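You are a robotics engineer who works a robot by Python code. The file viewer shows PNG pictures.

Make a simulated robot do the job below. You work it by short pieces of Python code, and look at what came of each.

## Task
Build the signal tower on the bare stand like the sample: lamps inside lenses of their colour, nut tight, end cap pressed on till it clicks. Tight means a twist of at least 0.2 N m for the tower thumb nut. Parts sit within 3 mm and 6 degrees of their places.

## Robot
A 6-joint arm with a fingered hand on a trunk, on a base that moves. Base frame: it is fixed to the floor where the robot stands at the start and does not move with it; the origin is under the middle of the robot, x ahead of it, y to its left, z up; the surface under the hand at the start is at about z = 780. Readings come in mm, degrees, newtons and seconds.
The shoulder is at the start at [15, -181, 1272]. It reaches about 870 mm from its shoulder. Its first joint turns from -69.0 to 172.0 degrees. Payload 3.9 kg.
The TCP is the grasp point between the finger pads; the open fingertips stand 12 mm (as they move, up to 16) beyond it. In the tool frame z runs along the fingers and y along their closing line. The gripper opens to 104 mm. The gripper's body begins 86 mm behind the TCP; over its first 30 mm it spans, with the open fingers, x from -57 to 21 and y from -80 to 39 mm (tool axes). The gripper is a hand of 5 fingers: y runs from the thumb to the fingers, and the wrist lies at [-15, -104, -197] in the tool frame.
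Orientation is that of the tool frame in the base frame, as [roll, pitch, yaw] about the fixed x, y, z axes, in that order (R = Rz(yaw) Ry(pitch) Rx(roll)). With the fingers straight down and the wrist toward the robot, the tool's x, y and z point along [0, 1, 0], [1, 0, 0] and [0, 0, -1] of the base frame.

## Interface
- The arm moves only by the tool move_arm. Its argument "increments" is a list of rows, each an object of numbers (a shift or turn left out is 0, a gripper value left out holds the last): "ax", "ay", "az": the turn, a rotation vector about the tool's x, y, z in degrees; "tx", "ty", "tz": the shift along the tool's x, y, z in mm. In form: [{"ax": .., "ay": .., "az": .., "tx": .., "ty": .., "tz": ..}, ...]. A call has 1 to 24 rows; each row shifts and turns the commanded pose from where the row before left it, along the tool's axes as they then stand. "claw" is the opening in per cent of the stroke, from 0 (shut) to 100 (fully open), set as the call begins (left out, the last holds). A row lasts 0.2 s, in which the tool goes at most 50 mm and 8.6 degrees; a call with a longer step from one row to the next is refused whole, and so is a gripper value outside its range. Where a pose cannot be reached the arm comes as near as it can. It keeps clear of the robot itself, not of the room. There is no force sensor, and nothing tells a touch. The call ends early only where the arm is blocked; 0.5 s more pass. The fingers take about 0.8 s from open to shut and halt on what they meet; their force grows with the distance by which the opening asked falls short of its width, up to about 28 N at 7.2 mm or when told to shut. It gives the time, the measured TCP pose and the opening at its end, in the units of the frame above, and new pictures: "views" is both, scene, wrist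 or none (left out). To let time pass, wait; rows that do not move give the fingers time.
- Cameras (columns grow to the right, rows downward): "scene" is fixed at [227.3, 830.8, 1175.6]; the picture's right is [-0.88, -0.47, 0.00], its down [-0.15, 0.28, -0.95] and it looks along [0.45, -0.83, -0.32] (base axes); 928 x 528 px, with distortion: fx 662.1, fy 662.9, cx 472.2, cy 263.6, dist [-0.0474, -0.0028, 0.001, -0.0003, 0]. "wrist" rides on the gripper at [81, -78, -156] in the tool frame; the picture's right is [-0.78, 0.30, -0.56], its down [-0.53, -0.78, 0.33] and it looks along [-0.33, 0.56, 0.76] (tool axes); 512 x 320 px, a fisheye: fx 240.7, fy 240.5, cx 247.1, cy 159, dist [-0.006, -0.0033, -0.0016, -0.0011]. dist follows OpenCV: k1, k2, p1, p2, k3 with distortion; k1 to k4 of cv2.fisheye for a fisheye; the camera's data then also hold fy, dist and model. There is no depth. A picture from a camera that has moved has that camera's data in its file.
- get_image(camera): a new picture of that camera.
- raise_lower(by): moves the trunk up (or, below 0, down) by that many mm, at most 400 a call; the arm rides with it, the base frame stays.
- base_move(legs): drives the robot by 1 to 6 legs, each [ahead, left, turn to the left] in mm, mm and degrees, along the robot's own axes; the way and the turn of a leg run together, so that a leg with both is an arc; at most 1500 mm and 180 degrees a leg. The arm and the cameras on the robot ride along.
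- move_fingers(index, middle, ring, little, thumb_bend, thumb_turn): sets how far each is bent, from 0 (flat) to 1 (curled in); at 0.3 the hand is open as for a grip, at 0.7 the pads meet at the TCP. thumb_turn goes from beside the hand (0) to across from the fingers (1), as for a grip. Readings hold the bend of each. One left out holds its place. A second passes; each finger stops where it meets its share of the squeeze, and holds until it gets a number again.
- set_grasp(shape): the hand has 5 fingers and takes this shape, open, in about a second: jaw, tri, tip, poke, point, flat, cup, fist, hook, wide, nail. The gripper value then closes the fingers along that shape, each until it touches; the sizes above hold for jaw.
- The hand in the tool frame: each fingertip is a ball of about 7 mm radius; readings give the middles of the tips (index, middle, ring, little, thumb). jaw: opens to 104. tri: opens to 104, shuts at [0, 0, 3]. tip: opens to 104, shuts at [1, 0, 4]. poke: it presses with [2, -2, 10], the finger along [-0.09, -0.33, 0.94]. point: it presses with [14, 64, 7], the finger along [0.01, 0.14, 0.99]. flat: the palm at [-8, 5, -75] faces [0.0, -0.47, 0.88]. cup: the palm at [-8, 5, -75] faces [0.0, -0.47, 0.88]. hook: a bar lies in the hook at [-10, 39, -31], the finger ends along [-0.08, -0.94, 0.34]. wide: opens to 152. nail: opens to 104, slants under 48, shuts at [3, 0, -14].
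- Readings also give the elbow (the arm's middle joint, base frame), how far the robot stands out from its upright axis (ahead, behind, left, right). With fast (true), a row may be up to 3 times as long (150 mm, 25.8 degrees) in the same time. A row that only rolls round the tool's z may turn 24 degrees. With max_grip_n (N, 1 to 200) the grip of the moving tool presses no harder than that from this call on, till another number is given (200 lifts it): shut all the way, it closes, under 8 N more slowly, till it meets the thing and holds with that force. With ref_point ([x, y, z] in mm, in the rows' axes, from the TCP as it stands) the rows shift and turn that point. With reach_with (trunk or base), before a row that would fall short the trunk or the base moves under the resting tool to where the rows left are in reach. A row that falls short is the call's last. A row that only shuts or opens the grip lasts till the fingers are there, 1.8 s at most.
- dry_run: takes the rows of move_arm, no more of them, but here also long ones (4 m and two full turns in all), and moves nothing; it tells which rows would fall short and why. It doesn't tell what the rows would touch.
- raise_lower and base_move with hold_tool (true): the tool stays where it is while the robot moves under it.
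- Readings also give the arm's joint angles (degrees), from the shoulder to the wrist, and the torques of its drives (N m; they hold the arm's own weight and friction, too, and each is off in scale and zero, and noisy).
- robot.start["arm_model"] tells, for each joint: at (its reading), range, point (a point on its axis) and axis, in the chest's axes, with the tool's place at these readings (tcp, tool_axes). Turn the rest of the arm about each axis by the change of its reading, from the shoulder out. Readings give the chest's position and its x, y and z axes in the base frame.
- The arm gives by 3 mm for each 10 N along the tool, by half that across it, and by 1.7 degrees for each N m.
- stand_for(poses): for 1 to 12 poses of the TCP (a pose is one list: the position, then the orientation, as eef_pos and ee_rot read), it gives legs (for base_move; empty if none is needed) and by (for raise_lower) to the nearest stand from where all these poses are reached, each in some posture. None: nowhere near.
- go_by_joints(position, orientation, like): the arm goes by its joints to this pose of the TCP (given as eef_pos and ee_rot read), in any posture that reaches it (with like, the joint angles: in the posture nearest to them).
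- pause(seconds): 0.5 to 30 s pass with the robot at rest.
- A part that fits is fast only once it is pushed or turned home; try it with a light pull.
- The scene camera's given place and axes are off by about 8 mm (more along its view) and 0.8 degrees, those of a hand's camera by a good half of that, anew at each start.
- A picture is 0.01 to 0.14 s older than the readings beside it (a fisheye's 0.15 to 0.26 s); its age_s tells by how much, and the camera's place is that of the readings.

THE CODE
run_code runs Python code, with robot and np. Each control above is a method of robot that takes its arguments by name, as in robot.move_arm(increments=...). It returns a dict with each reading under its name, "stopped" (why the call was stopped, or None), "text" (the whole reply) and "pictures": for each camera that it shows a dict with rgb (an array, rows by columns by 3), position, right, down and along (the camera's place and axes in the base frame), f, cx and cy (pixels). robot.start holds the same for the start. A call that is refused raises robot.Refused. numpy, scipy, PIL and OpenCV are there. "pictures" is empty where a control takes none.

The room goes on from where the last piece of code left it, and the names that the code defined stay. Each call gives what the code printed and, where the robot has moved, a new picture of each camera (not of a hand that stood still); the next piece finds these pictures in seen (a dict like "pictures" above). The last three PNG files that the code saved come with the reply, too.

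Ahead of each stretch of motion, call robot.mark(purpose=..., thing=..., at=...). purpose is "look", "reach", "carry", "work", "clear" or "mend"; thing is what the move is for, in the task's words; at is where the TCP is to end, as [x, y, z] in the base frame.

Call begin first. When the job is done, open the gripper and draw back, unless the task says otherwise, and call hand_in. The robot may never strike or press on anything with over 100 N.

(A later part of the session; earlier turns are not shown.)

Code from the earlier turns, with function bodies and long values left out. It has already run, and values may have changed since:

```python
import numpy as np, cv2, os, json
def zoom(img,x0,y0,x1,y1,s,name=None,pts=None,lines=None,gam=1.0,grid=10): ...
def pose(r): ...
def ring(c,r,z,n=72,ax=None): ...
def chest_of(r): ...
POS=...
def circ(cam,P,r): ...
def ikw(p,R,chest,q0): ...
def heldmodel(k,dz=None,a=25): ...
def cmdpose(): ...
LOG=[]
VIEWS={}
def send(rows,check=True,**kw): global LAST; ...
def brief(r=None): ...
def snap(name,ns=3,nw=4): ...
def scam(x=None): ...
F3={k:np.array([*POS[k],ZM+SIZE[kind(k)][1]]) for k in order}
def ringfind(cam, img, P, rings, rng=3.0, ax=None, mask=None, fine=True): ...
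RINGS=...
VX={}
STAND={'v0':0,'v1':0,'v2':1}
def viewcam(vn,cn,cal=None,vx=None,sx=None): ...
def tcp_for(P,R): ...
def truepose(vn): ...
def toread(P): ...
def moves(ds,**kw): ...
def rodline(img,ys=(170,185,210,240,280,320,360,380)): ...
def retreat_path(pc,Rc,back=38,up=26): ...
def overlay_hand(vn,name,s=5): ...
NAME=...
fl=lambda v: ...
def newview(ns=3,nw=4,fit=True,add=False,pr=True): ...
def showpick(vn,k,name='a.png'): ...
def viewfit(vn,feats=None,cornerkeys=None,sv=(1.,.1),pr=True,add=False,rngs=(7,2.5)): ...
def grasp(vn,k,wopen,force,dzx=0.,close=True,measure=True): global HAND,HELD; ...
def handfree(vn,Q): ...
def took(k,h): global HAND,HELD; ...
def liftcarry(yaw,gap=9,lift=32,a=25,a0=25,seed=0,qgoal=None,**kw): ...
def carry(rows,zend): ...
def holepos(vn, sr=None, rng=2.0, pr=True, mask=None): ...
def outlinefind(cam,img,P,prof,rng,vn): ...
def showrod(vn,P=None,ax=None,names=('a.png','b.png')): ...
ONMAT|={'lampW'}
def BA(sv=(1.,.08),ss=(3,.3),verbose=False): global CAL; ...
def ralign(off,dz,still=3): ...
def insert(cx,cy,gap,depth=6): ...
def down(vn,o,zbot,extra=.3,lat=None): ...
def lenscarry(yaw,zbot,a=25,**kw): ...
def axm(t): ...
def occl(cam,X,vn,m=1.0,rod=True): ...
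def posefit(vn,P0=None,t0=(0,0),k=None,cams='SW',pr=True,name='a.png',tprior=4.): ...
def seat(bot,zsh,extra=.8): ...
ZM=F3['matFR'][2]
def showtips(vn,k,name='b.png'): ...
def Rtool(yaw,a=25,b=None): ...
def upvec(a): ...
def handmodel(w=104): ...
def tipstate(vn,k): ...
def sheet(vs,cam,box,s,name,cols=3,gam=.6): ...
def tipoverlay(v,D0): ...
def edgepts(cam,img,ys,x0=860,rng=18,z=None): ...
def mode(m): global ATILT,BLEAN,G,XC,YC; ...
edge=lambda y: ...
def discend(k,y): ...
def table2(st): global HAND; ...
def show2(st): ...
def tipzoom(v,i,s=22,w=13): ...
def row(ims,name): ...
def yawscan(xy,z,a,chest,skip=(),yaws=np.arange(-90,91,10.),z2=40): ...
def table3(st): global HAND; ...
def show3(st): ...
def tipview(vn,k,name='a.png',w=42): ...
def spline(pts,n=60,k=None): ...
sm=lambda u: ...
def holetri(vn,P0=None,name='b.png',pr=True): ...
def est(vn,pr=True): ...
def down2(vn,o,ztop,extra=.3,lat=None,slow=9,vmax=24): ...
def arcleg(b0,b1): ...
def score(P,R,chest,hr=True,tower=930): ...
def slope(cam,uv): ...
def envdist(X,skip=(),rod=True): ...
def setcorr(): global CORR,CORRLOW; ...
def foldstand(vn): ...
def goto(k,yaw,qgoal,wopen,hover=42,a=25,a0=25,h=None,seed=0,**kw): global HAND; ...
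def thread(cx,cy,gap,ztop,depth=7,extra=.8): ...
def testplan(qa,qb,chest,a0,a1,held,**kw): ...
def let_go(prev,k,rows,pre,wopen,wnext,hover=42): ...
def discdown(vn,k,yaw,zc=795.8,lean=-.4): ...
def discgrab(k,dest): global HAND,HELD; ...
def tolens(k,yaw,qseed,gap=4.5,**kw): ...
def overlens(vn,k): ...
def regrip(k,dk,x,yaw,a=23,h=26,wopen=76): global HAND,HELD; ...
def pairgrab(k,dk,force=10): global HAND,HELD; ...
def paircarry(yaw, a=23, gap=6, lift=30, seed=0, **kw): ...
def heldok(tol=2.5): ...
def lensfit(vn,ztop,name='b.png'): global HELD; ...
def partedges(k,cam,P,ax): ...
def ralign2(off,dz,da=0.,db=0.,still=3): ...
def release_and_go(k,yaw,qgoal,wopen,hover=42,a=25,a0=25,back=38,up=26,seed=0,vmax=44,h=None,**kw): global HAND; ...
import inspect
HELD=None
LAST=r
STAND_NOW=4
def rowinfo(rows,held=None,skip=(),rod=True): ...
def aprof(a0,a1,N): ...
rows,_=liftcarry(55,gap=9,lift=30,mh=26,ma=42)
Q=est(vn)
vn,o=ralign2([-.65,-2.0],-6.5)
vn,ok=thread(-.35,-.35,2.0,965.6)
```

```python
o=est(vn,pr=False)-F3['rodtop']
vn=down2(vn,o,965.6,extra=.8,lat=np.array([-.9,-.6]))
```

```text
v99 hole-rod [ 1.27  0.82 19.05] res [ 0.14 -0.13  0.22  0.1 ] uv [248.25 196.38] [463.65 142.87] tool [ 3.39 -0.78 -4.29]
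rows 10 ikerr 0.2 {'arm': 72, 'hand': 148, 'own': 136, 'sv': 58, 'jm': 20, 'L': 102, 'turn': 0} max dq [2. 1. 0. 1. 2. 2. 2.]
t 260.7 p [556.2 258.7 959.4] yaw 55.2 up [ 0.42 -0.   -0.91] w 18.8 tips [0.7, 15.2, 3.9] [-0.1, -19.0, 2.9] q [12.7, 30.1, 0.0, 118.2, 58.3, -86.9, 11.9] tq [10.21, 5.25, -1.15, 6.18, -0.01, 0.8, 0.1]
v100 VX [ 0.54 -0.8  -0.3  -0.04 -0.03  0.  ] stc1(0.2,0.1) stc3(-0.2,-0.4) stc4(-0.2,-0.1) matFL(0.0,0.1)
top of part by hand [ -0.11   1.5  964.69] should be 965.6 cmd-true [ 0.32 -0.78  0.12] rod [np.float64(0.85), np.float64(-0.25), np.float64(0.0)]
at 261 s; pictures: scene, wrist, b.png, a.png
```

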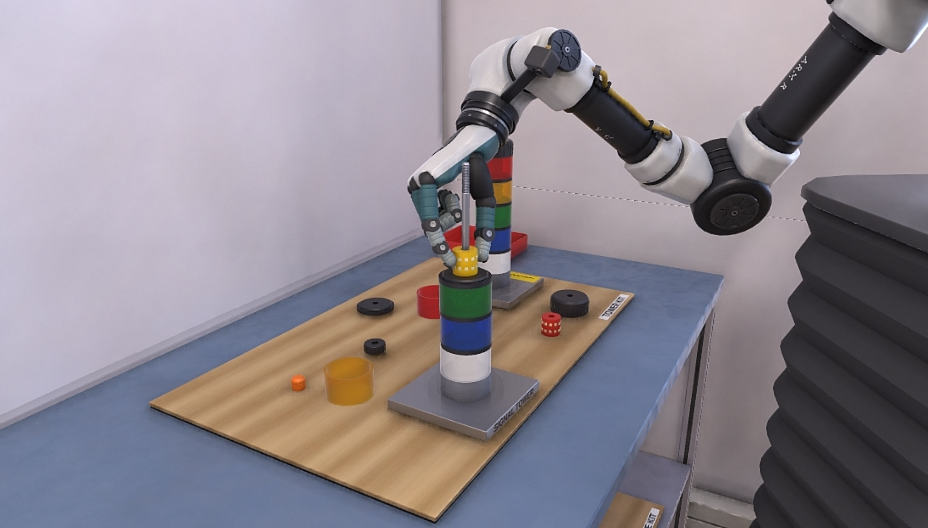

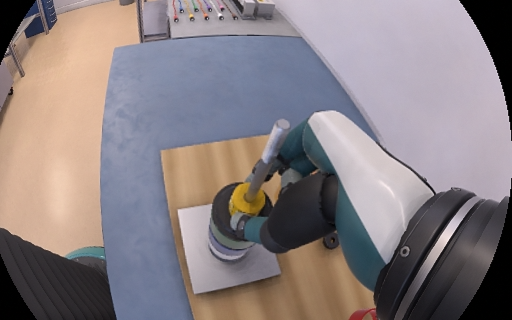

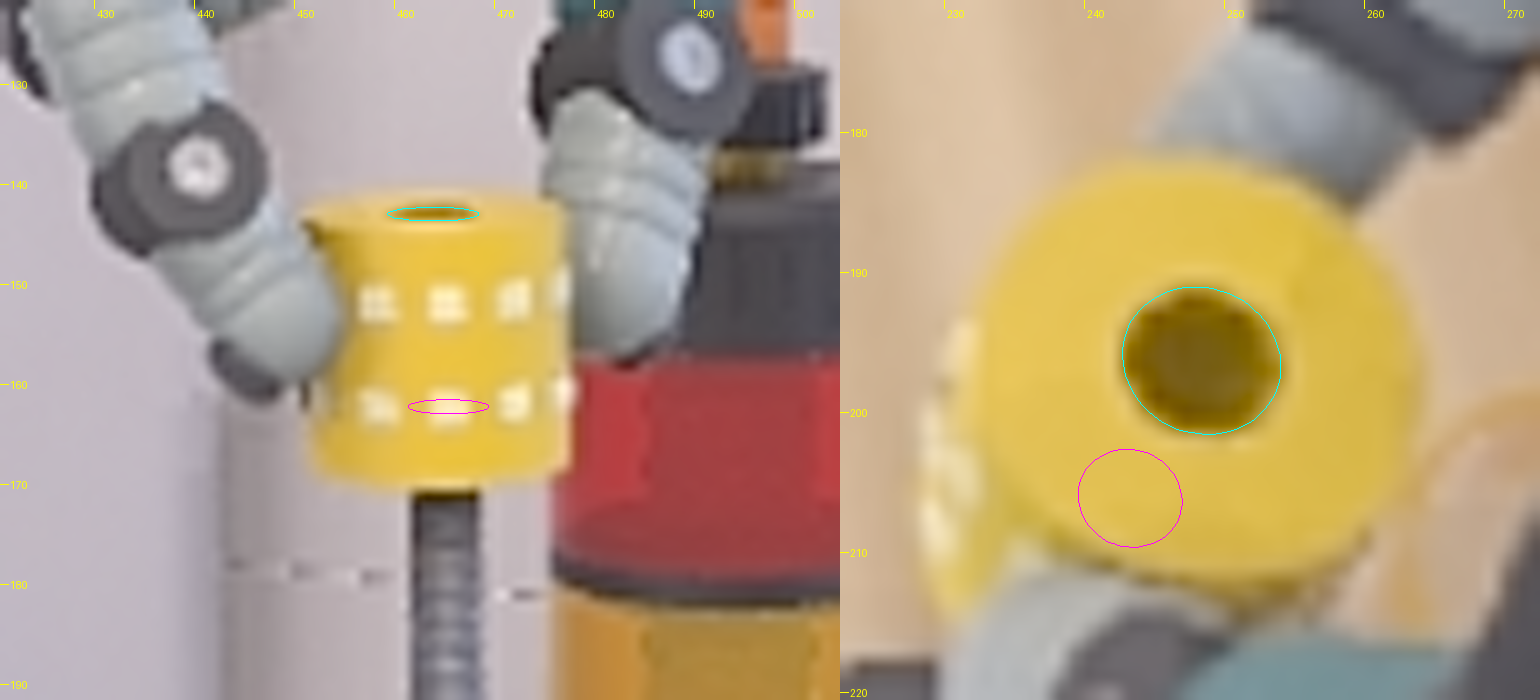

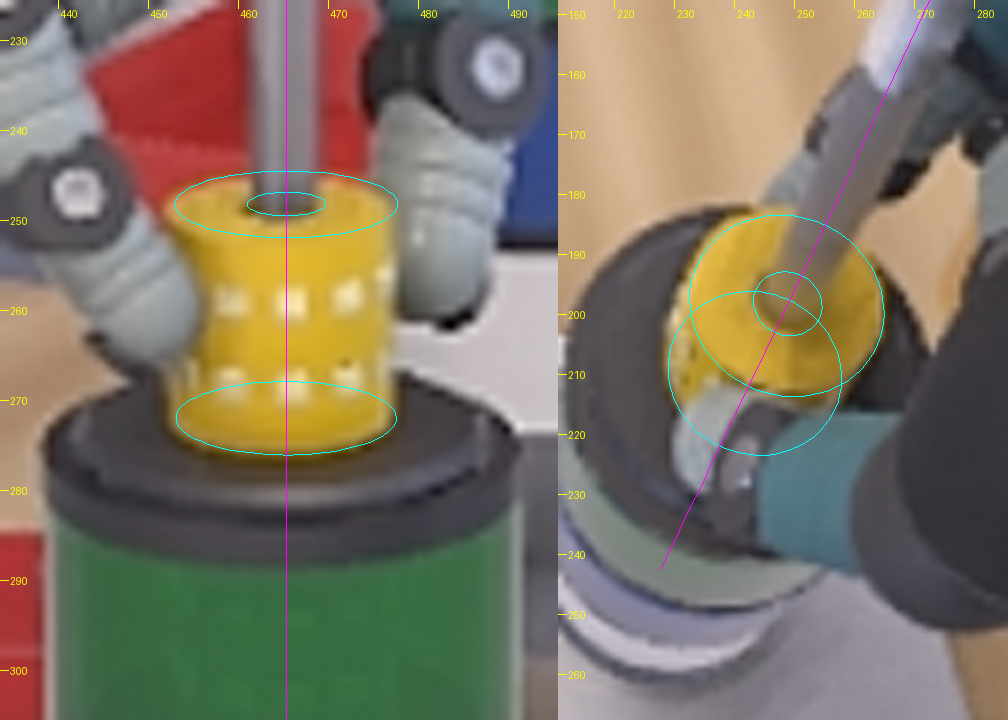

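```python
ch=chest_of(LAST);LAMPTOP=965.6;HAND=handmodel(66)
oD=yawscan(POS['disc2'],ZM+8,0,ch,skip=('disc2',),yaws=np.arange(-20,81,10.))
print('lensY');HAND=handmodel(56);oL=yawscan(POS['lensY'],ZM+40,0,ch,skip=('lensY',),yaws=np.arange(85,111,5.))
hm=heldmodel('disc2',8,0)+[0,-7.5,0,0];ONMAT.discard('disc2')
for y0 in (10.,20.,30.):
    qa=ikw(tcp_for([*POS['disc2'],ZM+50],Rtool(y0,0)),Rtool(y0,0),ch,oD[y0][0])[0][0]
    qb=ikw(tcp_for([*POS['lensY'],ZM+60],Rtool(100,0)),Rtool(100,0),ch,oL[100.][0])[0][0]
    testplan(qa,qb,ch,0,0,hm,ma=45,mh=30)
ONMAT.add('disc2')
```

```text
-20.0 [ 33.  19.   0.  52. -12. -60.  52.] {'arm': 70, 'hand': 1, 'own': 129, 'sv': 77, 'jm': 42, 'tall': 101}
-10.0 [ 30.  21.   0.  56.  -5. -57.  41.] {'arm': 82, 'hand': 1, 'own': 130, 'sv': 83, 'jm': 44, 'tall': 98}
0.0 [ 29.  23.   0.  59.   3. -55.  29.] {'arm': 70, 'hand': 1, 'own': 134, 'sv': 85, 'jm': 46, 'tall': 87}
10.0 [ 28.  25.   0.  60.  13. -53.  16.] {'arm': 52, 'hand': 1, 'own': 139, 'sv': 81, 'jm': 48, 'tall': 77}
20.0 [ 28.  28.   0.  60.  23. -53.   2.] {'arm': 37, 'hand': 1, 'own': 147, 'sv': 74, 'jm': 51, 'tall': 68}
30.0 [ 30.  30.   0.  58.  33. -54. -12.] {'arm': 25, 'hand': 1, 'own': 156, 'sv': 66, 'jm': 53, 'tall': 62}
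40.0 [ 32.  31.   0.  54.  42. -56. -27.] {'arm': 18, 'hand': 1, 'own': 166, 'sv': 57, 'jm': 52, 'tall': 60}
50.0 [ 37.  32.   0.  47.  50. -59. -43.] {'arm': 18, 'hand': 1, 'own': 178, 'sv': 43, 'jm': 45, 'tall': 61}
60.0 [ 46.  32.   0.  32.  54. -62. -62.] {'arm': 24, 'hand': 1, 'own': 191, 'sv': 19, 'jm': 30, 'tall': 66}
lensY
85.0 [ 35.  12.   0.  69.  40. -81. -53.] {'arm': 20, 'hand': 14, 'own': 113, 'sv': 82, 'jm': 29, 'tall': 14}
90.0 [ 37.  13.   0.  65.  42. -83. -59.] {'arm': 25, 'hand': 24, 'own': 119, 'sv': 76, 'jm': 27, 'tall': 24}
95.0 [ 39.  13.   0.  62.  44. -85. -64.] {'arm': 28, 'hand': 33, 'own': 125, 'sv': 69, 'jm': 25, 'tall': 35}
100.0 [ 42.  13.   0.  58.  45. -86. -70.] {'arm': 30, 'hand': 33, 'own': 132, 'sv': 62, 'jm': 23, 'tall': 45}
105.0 [ 44.  13.   0.  53.  45. -88. -75.] {'arm': 30, 'hand': 33, 'own': 140, 'sv': 54, 'jm': 21, 'tall': 55}
110.0 [ 47.  12.   0.  48.  45. -90. -81.] {'arm': 30, 'hand': 33, 'own': 147, 'sv': 46, 'jm': 19, 'tall': 63}
{'arm': 31, 'hand': 17, 'own': 133, 'sv': 68, 'jm': 26, 'L': 252, 'turn': 90} 6262 [[801.0, 96.0, 844.0, 10.0], [787.0, 131.0, 850.0, 24.0], [771.0, 165.0, 855.0, 37.0], [754.0, 198.0, 860.0, 51.0], [735.0, 229.0, 865.0, 64.0], [715.0, 260.0, 867.0, 78.0], [692.0, 289.0, 863.0, 91.0]]
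{'arm': 31, 'hand': 17, 'own': 133, 'sv': 68, 'jm': 26, 'L': 252, 'turn': 80} 5233 [[800.0, 97.0, 844.0, 20.0], [786.0, 132.0, 851.0, 32.0], [771.0, 165.0, 856.0, 44.0], [754.0, 198.0, 861.0, 56.0], [735.0, 230.0, 865.0, 68.0], [715.0, 260.0, 867.0, 80.0], [692.0, 289.0, 863.0, 92.0]]
{'arm': 26, 'hand': 17, 'own': 133, 'sv': 68, 'jm': 26, 'L': 252, 'turn': 70} 4340 [[800.0, 97.0, 844.0, 30.0], [787.0, 132.0, 851.0, 41.0], [771.0, 166.0, 857.0, 51.0], [753.0, 198.0, 861.0, 62.0], [734.0, 229.0, 865.0, 72.0], [714.0, 260.0, 867.0, 83.0], [692.0, 289.0, 863.0, 93.0]]
at 261 s; pictures: none, as the robot has not moved
```

```python
ABUMP=0;rows,pre=release_and_go('disc2',10.,oD[10.][0],66,hover=34,a=0,a0=25,ma=46,mh=28);rows+=[{},{}];rowinfo(rows);print(NAME['disc2'])
```

```text
transit {'arm': 53, 'hand': 19, 'own': 143, 'sv': 68, 'jm': 30, 'L': 300, 'turn': 45} 3612
rows 12 ikerr 0.0 {'arm': 53, 'hand': 18, 'own': 143, 'sv': 68, 'jm': 27, 'L': 334, 'turn': 45} max dq [3. 3. 0. 8. 7. 3. 1.]
per row arm [ 79.  96. 112. 120. 109.  94.  81.  70.  60.  55.  53.  53.] hand [18. 24. 36. 43. 63. 85. 84. 74. 46. 29. 21. 19.] [39 39 39 39 39 15 15 39 39 39 39 39]
[[562.0, 254.0, 966.0, 55.0], [592.0, 234.0, 983.0, 54.0], [647.0, 205.0, 948.0, 44.0], [707.0, 169.0, 908.0, 31.0], [763.0, 129.0, 867.0, 19.0], [796.0, 100.0, 839.0, 11.0]]
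rows 15 ikerr 0.0 {'arm': 53, 'hand': 18, 'own': 143, 'sv': 68, 'jm': 27, 'L': 334, 'turn': 45} max dq [3. 3. 0. 8. 7. 3. 1.]
[562. 254. 966.] 55 [ 14.  33.   0. 117.  61. -86.  12.] arm 79(18) hand 17(39) sv 69
[576. 245. 977.] 55 [ 15.  36.   0. 116.  64. -85.  13.] arm 96(18) hand 24(39) sv 68
[592. 234. 983.] 54 [ 16.  39.   0. 114.  66. -84.  12.] arm 111(18) hand 36(39) sv 67
[616. 222. 967.] 49 [ 15.  39.   0. 111.  61. -81.  12.] arm 119(18) hand 42(39) sv 69
[647. 205. 948.] 44 [ 15.  38.   0. 107.  55. -79.  12.] arm 109(17) hand 62(39) sv 73
[677. 187. 928.] 37 [ 16.  36.   0. 103.  47. -76.  12.] arm 93(17) hand 84(15) sv 78
[707. 169. 908.] 31 [ 17.  34.   0.  97.  40. -73.  13.] arm 80(17) hand 84(15) sv 85
[736. 149. 887.] 25 [ 19.  32.   0.  90.  33. -70.  13.] arm 69(17) hand 73(39) sv 92
[763. 129. 867.] 19 [ 22.  30.   0.  82.  25. -67.  14.] arm 59(17) hand 46(39) sv 95
[784. 112. 850.] 14 [ 24.  28.   0.  75.  19. -63.  16.] arm 54(17) hand 28(39) sv 92
[796. 100. 839.] 11 [ 27.  28.   0.  69.  16. -61.  17.] arm 53(17) hand 20(39) sv 89
[801.  94. 833.] 10 [ 27.  27.   0.  67.  14. -60.  17.] arm 52(17) hand 18(39) sv 87
black spacer disc
at 261 s; pictures: scene, wrist
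```

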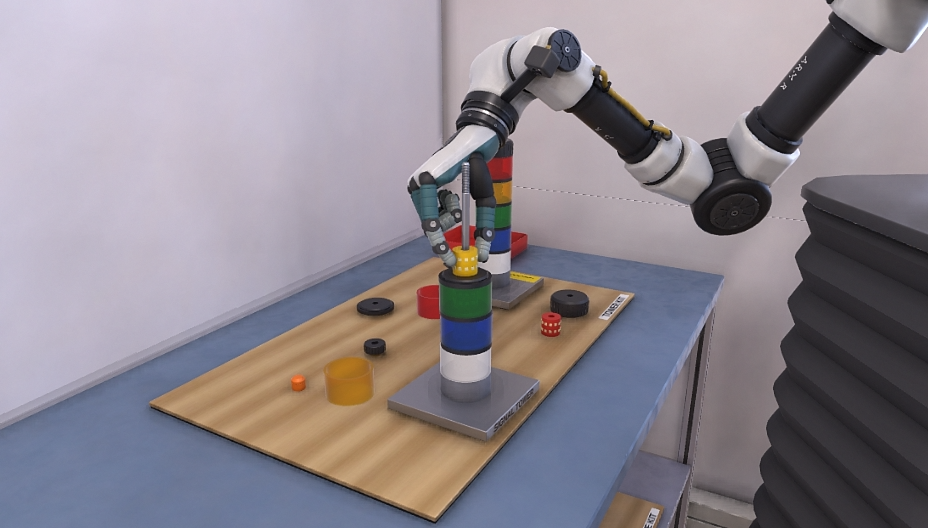

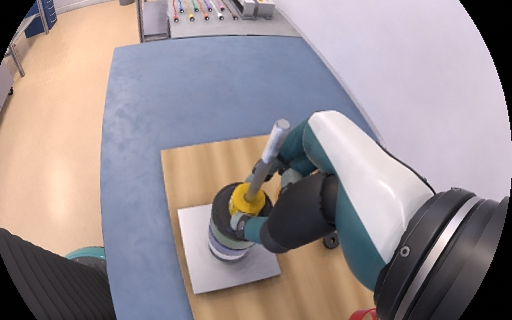

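```python
let_go('lampY','disc2',rows,pre,46,66,hover=34);HELD=None;brief();vn=newview();showpick(vn,'disc2');print('true-cmd',truepose(vn)[0]-cmdpose()[0])
```

```text
t 265.4 p [803.3  95.5 831.1] yaw 10.2 up [ 0.  0. -1.] w 69.6 tips [0.3, 40.3, 4.8] [0.1, -41.5, 3.5] q [27.3, 27.1, 0.0, 66.7, 13.9, -59.4, 17.2] tq [13.56, 8.5, -0.94, 6.94, -0.97, 0.64, 0.08]
v101 VX [ 1.96  0.42  0.83  0.01 -0.03 -0.05] disc2(-0.1,-0.1) nut(0.0,0.2)
true-cmd [ 1.85  2.3  -2.03]
at 265 s; pictures: scene, wrist, a.png
```

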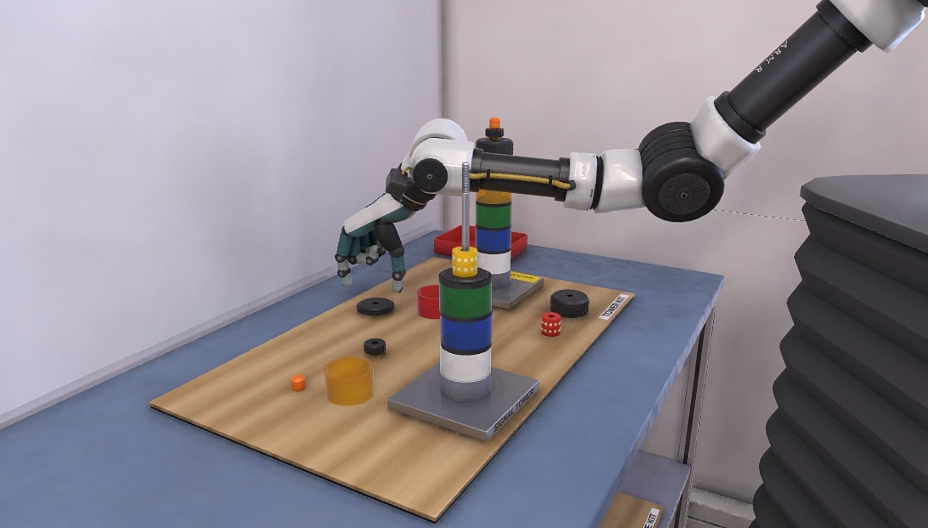

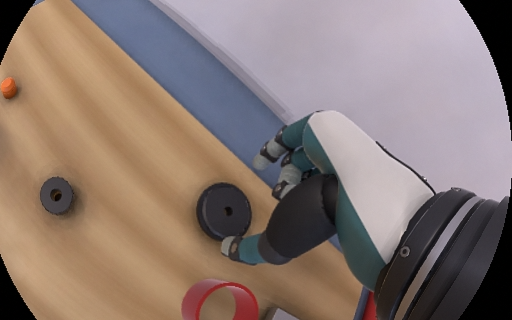

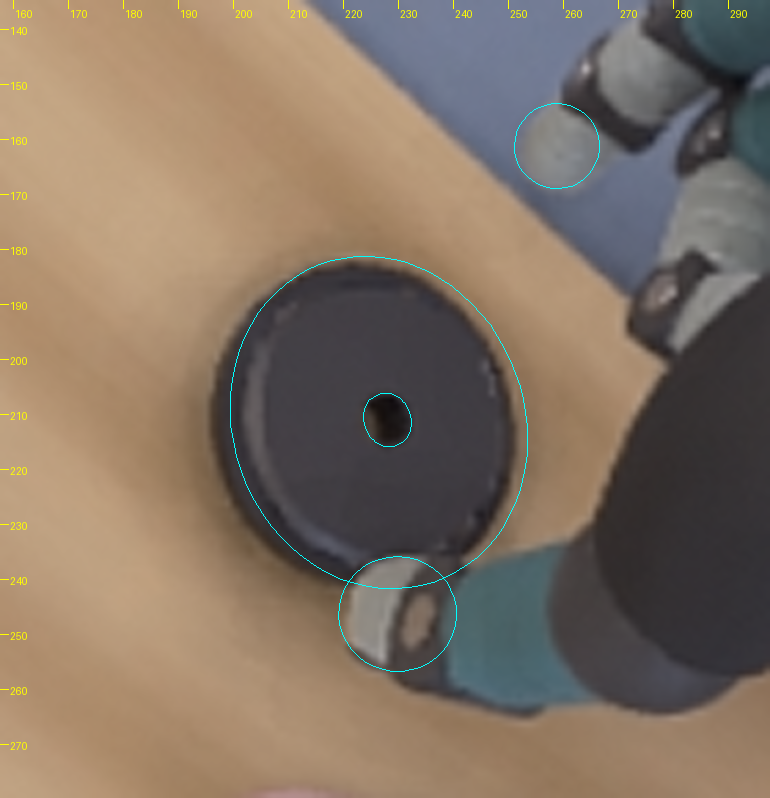

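```python
vn=discdown(vn,'disc2',10.,zc=797.2,lean=-.4)
```

```text
seen-fit [0.05 0.09 0.  ]
down [ -3.7   -1.68 -36.51]
rows 5 ikerr 0.2 {'arm': 50, 'hand': -1, 'own': 137, 'sv': 83, 'jm': 49, 'L': 29, 'turn': 0} max dq [1. 1. 0. 2. 0. 2. 0.]
t 267.3 p [797.9  94.3 800.4] yaw 10.1 up [ 0.  0. -1.] w 52.4 tips [-0.1, 33.4, 4.6] [-0.3, -32.7, 3.3] q [26.4, 25.9, 0.0, 62.4, 13.2, -54.0, 16.8] tq [11.52, 7.31, -0.85, 4.93, -0.72, 0.27, -0.03]
torque change [-2.04 -1.19  0.09 -2.01  0.25 -0.37 -0.11]
v102 VX [ 0.73  0.65  0.23  0.02 -0.02 -0.  ] nut(-0.0,0.0)
tips h [ 9.9 10.9] G h 10.6 true-cmd [1.02 1.53 4.26] up [ 0.  0. -1.]
disc in tool [0.13 1.31 2.13]
at 267 s; pictures: scene, wrist, a.png
```

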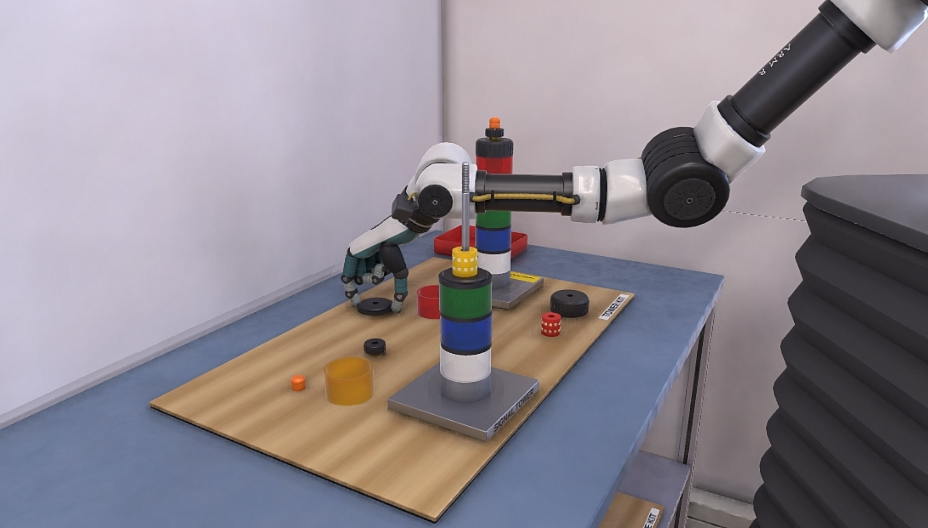

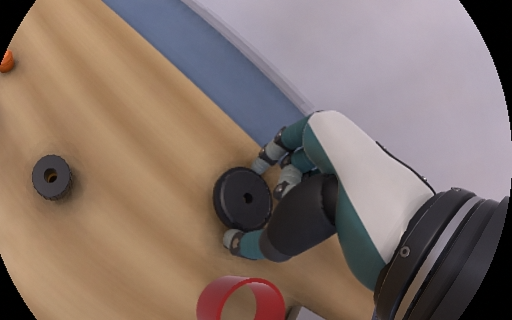

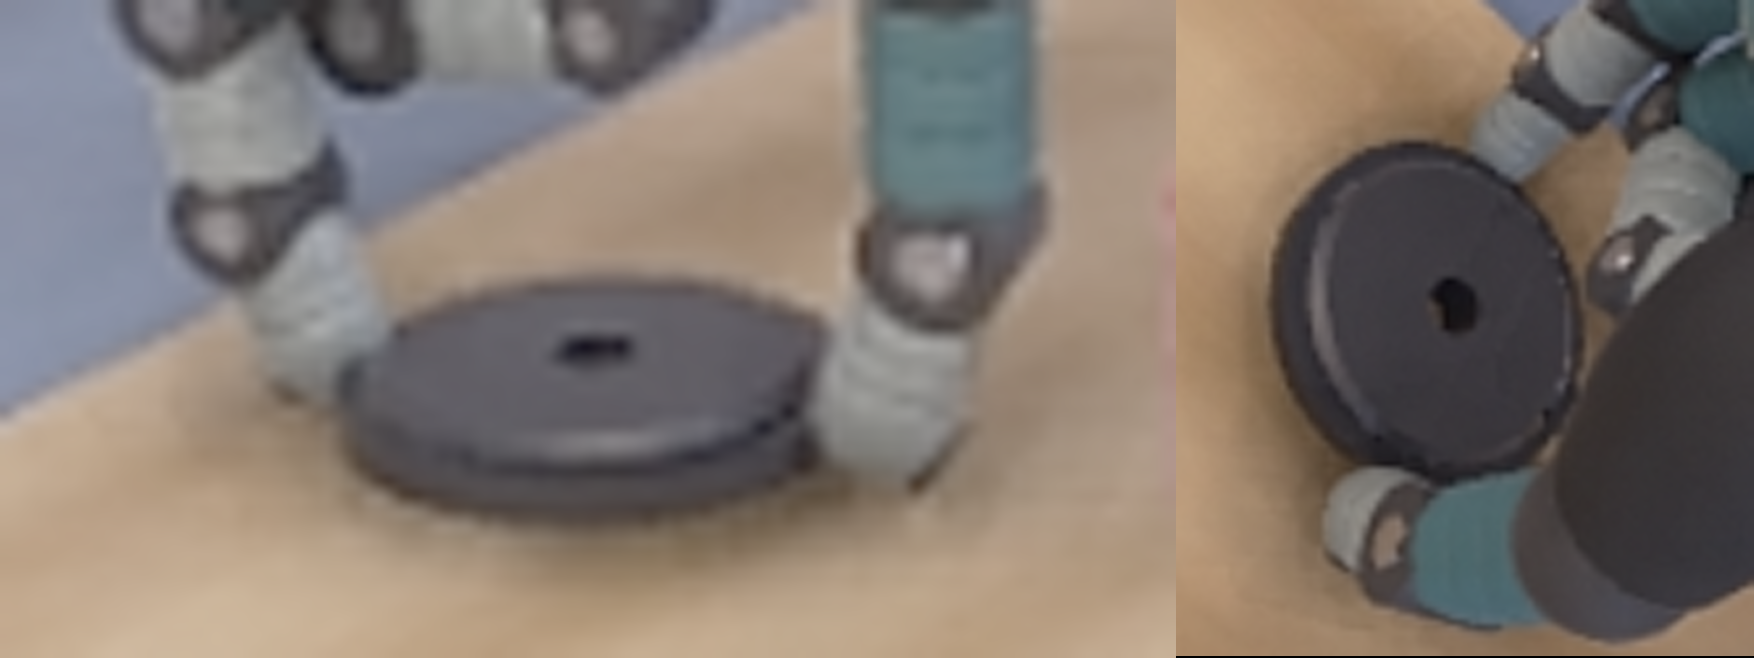

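```python
print(LAST['text'])
for r in LOG[-45:]:
    p,R=pose(r)
    if p[2]<840: print(r['time_s'],p,'w',r['grip_width'],r['fingertips'][0],r['fingertips'][4],r['joint torques'])
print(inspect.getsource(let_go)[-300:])
```

```text
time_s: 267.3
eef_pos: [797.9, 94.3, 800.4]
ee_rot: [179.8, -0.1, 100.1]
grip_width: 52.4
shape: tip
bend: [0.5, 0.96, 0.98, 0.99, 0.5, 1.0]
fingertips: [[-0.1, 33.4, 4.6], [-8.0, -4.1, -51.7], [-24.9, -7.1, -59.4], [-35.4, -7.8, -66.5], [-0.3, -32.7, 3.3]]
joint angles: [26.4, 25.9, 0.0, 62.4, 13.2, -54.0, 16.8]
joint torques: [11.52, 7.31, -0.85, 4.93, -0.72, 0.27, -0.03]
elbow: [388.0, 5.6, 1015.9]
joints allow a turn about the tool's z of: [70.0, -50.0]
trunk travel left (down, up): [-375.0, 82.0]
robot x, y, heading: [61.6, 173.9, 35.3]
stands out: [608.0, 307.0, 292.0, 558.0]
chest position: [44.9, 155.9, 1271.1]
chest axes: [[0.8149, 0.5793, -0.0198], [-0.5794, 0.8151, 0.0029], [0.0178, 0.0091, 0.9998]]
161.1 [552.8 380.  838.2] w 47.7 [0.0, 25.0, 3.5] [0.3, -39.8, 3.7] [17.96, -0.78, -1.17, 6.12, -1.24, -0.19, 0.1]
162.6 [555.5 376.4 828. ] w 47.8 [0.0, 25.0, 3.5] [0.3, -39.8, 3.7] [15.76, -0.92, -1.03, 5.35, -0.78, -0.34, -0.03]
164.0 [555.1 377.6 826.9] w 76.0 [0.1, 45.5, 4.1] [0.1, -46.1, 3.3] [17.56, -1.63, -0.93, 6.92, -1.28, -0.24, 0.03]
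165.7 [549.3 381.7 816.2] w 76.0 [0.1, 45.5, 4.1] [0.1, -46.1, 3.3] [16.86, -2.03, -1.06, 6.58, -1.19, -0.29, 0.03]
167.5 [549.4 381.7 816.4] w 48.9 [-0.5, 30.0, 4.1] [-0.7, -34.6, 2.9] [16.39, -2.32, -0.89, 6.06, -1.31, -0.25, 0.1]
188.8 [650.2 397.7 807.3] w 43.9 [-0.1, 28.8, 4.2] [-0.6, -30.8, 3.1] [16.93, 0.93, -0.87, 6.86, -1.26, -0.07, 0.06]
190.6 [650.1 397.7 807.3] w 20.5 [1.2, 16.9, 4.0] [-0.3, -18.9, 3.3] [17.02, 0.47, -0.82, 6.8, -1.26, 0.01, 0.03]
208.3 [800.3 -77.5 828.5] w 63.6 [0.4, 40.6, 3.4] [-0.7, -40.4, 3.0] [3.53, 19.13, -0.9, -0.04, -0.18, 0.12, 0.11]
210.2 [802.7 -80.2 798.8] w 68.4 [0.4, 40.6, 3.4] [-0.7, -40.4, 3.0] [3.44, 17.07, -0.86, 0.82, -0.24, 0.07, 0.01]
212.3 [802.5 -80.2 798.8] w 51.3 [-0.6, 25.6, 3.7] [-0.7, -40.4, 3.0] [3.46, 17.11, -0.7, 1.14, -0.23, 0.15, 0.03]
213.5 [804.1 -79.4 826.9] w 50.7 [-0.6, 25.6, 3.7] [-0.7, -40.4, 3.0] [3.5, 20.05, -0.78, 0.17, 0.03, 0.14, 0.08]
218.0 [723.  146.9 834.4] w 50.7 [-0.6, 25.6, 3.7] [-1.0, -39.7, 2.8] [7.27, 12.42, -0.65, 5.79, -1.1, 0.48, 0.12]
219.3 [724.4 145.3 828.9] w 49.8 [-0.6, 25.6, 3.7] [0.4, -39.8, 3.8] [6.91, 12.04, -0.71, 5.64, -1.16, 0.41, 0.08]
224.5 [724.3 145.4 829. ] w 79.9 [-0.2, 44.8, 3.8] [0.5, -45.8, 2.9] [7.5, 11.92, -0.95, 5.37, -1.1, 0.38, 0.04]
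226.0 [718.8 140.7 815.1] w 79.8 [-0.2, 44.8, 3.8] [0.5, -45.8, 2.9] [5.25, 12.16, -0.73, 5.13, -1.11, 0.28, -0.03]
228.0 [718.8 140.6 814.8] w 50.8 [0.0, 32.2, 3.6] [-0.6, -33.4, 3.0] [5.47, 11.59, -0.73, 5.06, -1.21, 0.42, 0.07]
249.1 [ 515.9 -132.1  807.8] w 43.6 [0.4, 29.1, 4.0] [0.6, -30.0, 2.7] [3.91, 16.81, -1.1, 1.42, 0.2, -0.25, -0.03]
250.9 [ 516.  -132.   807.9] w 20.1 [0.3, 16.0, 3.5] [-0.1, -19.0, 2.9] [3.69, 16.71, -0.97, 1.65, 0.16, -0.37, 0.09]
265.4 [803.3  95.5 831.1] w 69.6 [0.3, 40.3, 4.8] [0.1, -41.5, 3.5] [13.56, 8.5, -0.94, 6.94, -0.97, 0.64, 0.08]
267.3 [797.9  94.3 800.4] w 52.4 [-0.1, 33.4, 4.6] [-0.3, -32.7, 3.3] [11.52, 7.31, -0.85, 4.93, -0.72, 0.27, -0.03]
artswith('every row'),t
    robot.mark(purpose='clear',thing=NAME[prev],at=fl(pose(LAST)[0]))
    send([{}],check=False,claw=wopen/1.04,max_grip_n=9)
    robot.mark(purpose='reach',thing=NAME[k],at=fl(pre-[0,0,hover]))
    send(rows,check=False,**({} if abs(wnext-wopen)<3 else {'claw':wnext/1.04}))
at 267 s; pictures: none, as the robot has not moved
```

```python
snap('chk',10,6);STAND['chk']=STAND_NOW;VX['chk']=VX[vn].copy();c=scam();p,R=truepose(vn);T=p+np.array(LAST['fingertips'])[[0,4]]@R.T
D=F3['disc2'];u=c.proj(D)
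def dots(P):return [np.array([q,q+[.1,.1]]) for q in P]
L=sum([dots(c.proj(ring(D,r,dz))) for r,dz in [(4.5,0),(28,-3.7),(28,-8)]],[])+[circ(c,T[0],7),circ(c,T[1],7)]+[(c.proj(ring([*t[:2],ZM],3,0)),(255,0,255)) for t in T]
a=zoom(VIEWS['chk']['S']['fl'],u[0]-40,u[1]-22,u[0]+40,u[1]+20,18,'a.png',lines=L,gam=.7)
# the earlier good pick for comparison
for k in ('v82','v83'):
    if k in VIEWS: print(k,VIEWS[k]['r']['time_s'],pose(VIEWS[k]['r'])[0],truepose(k)[0])
k='v82';u2=c.proj(F3['disc4'] if False else np.array([801.3,-80.5,798.8]));zoom(VIEWS[k]['S']['fl'],u2[0]-35,u2[1]-22,u2[0]+35,u2[1]+20,18,'b.png',gam=.7)
row([zoom(VIEWS[k]['W']['fl'],200,145,300,265,7,gam=.7) for k in ('v83','chk')],'c.png')
```

```text
v82 210.2 [802.7 -80.2 798.8] [803.22 -79.16 799.71]
v83 212.3 [802.5 -80.2 798.8] [803.32 -79.01 799.68]
at 267 s; pictures: a.png, b.png, c.png
```

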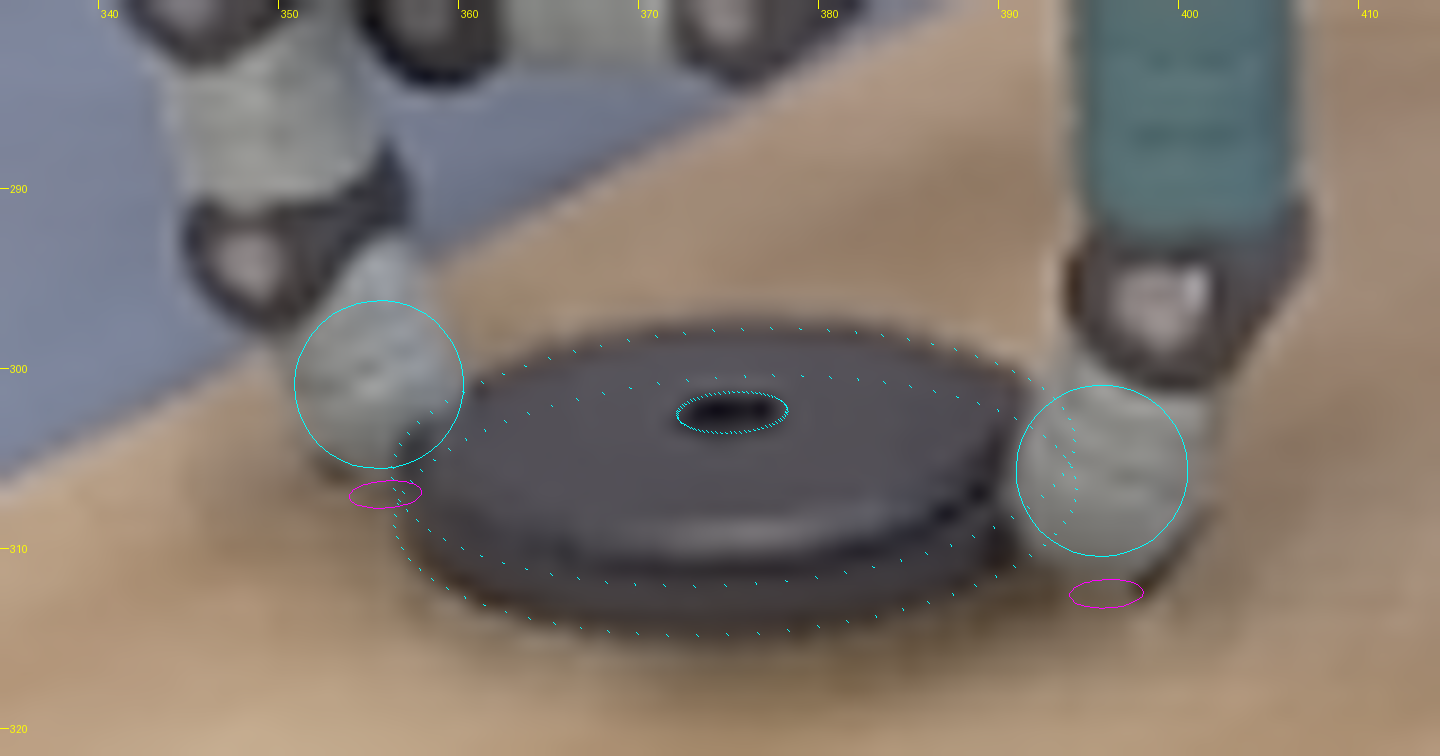

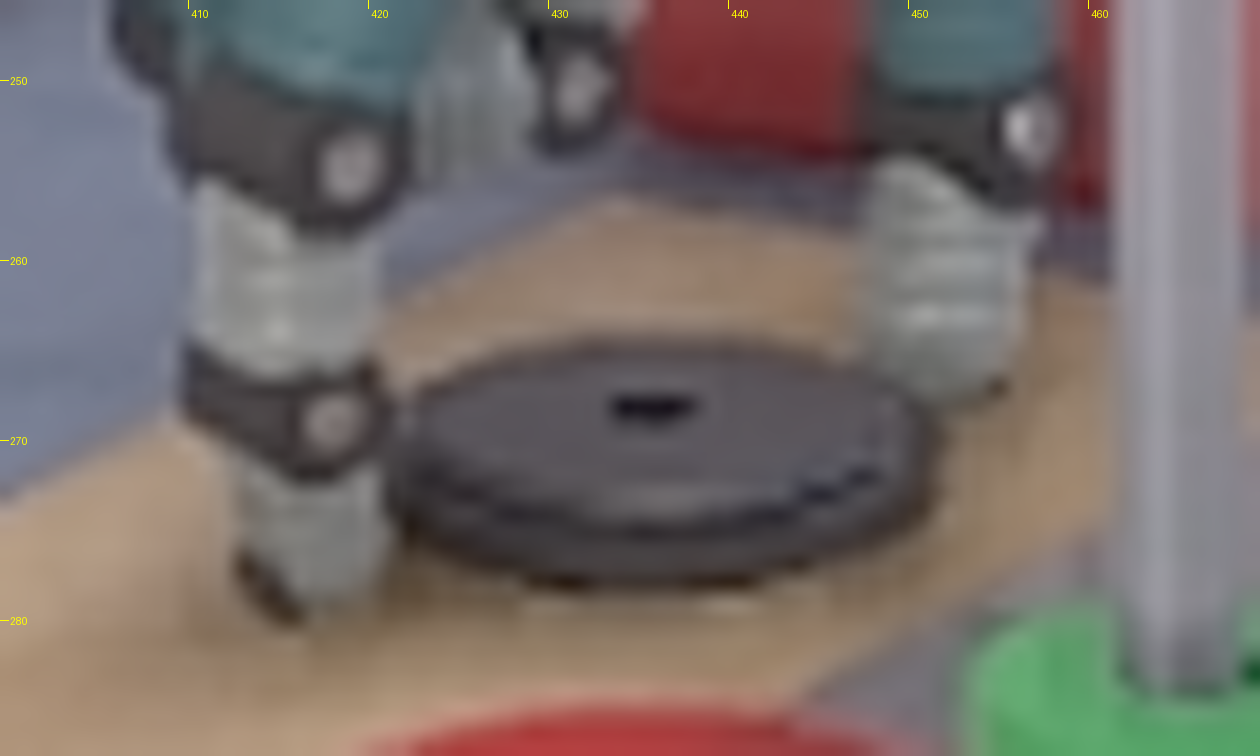

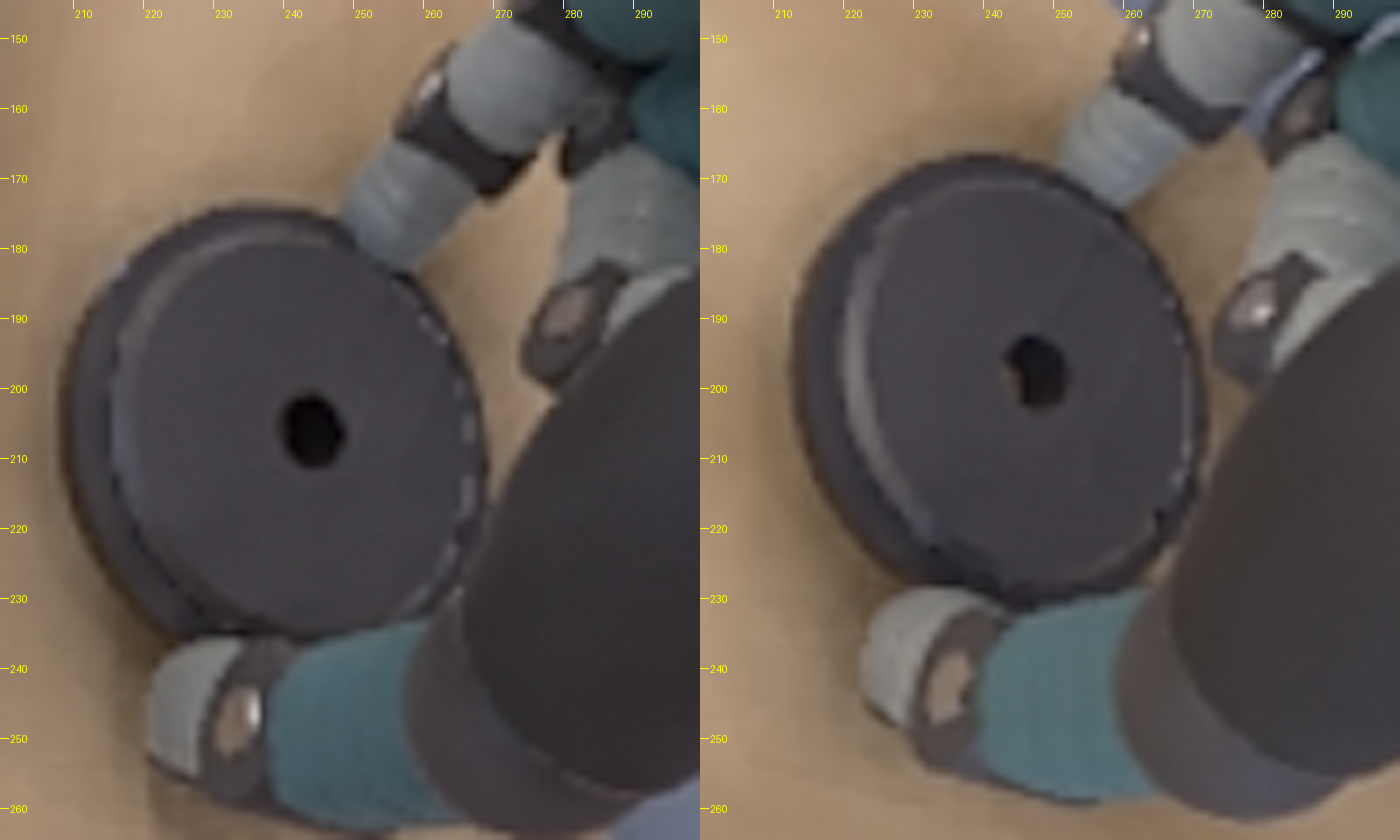

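```python
k='disc2';send([{}]*4,check=False,claw=0,max_grip_n=5);brief();ONMAT.discard(k);vn=newview(2,4);HAND=handmodel(52)
c=viewcam(vn,'W');p,R=truepose(vn);uv0,sc=ringfind(c,VIEWS[vn]['W']['fl'],F3[k],RINGS['disc'],5);D=c.atz(uv0,F3[k][2]);HELD={'k':k,'top':R.T@(D-p),'h':11.5,'uv':uv0};print(HELD)
tipview(vn,k)
```

```text
t 268.3 p [797.6  94.5 800.5] yaw 10.1 up [ 0.  0. -1.] w 50.5 tips [-0.1, 33.4, 4.6] [-0.3, -32.7, 3.3] q [26.4, 25.9, 0.0, 62.4, 13.3, -54.0, 16.8] tq [11.28, 7.7, -0.85, 5.32, -0.85, 0.34, 0.05]
v103 VX [ 1.11  0.53  0.22  0.01 -0.02 -0.01] nut(-0.0,0.0)
{'k': 'disc2', 'top': array([-0.11,  1.55,  2.22]), 'h': 11.5, 'uv': array([248.13, 197.55])}
tips h [10. 11.] G h 10.7 true-cmd [1.07 1.47 4.34] up [ 0.  0. -1.]
at 268 s; pictures: scene, wrist, a.png
```

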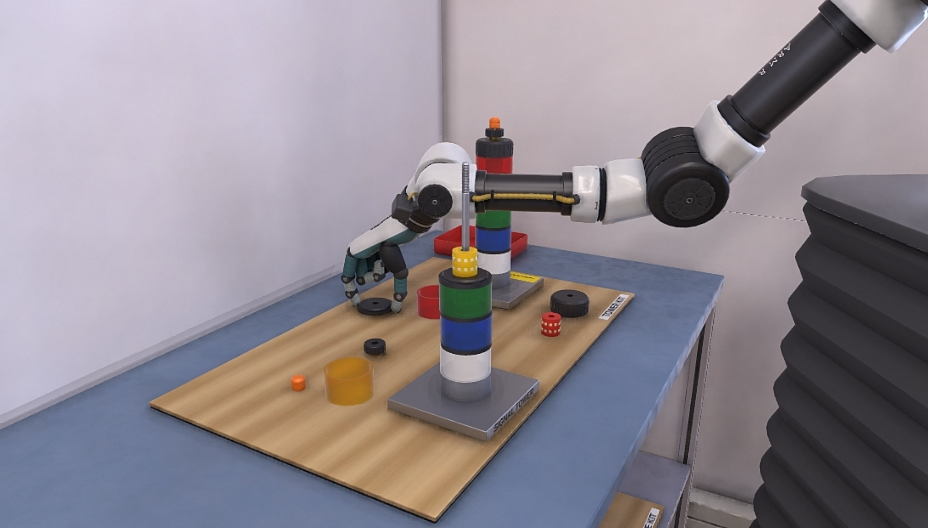

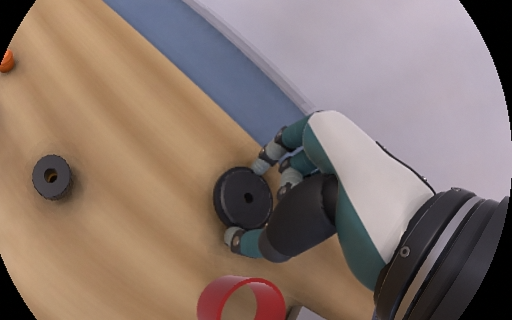

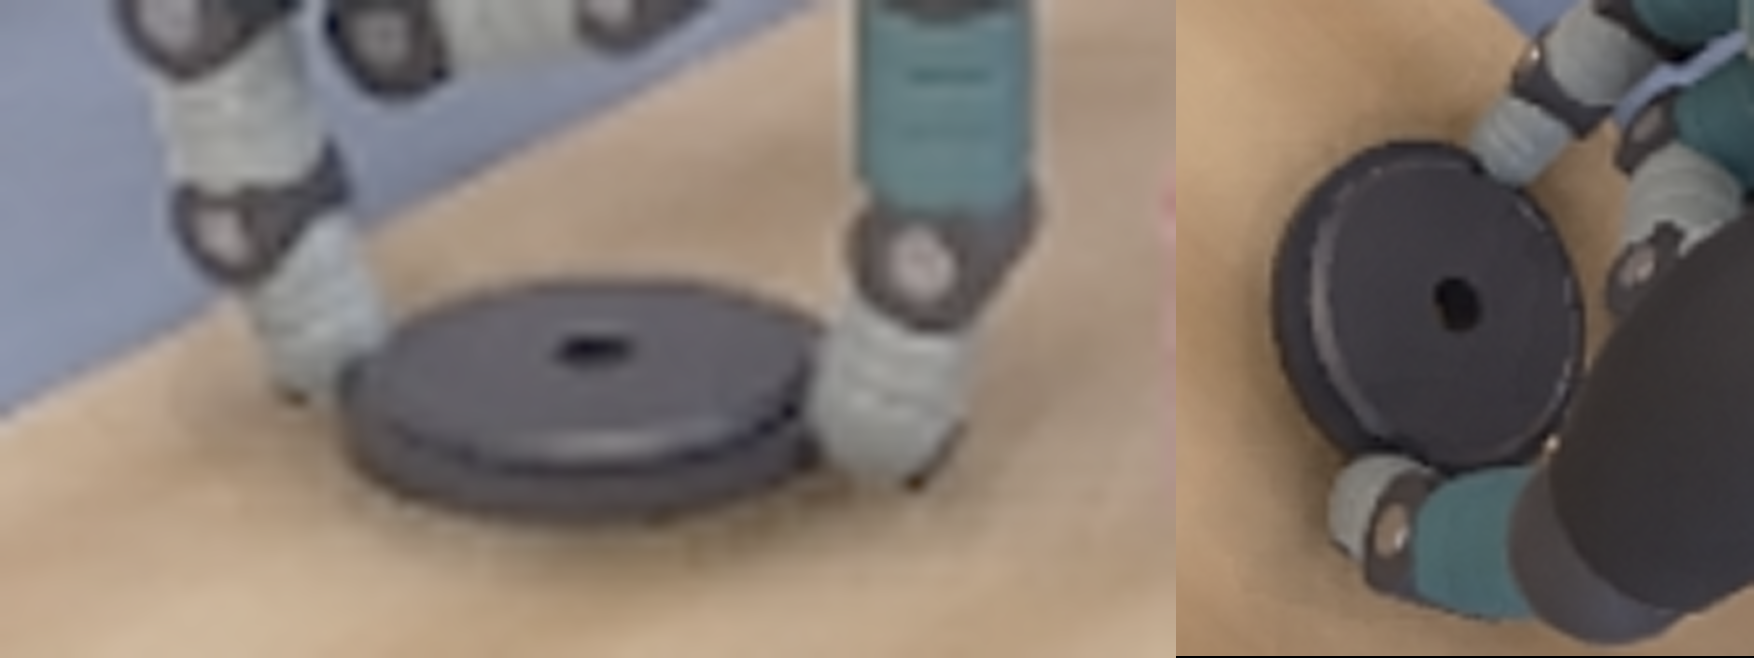

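```python
robot.mark(purpose='carry',thing='spacer disc',at=fl([*POS['lensY'],ZM+41]))
moves([[0,0,4],[0,0,5],[0,0,6],[0,0,0]]);brief();vn=newview(6,6);heldok();x,bot=posefit(vn);print(x[:3]-F3['disc2'])
```

```text
t 270.1 p [797.8  93.6 813.4] yaw 10.1 up [ 0. -0. -1.] w 50.6 tips [-0.1, 33.4, 4.6] [0.2, -32.6, 2.9] q [26.0, 26.6, 0.0, 65.4, 13.6, -56.7, 17.3] tq [14.11, 9.47, -0.96, 6.83, -0.85, 0.54, 0.01]
v104 VX [ 2.58  1.54  0.34  0.03 -0.03 -0.01] nut(-0.0,0.1)
in hand [0.   0.25] 12.149952293965265 50.6
v104 top-rod [ 244.07 -162.44] z 811.8 bottom-rod [ 244.33 -162.71] z 800.3 tilt [-1.36 -1.29] tool [0.26 0.8  1.54] score 20.10
[-0.08  0.22 12.31]
at 270 s; pictures: scene, wrist, a.png
```

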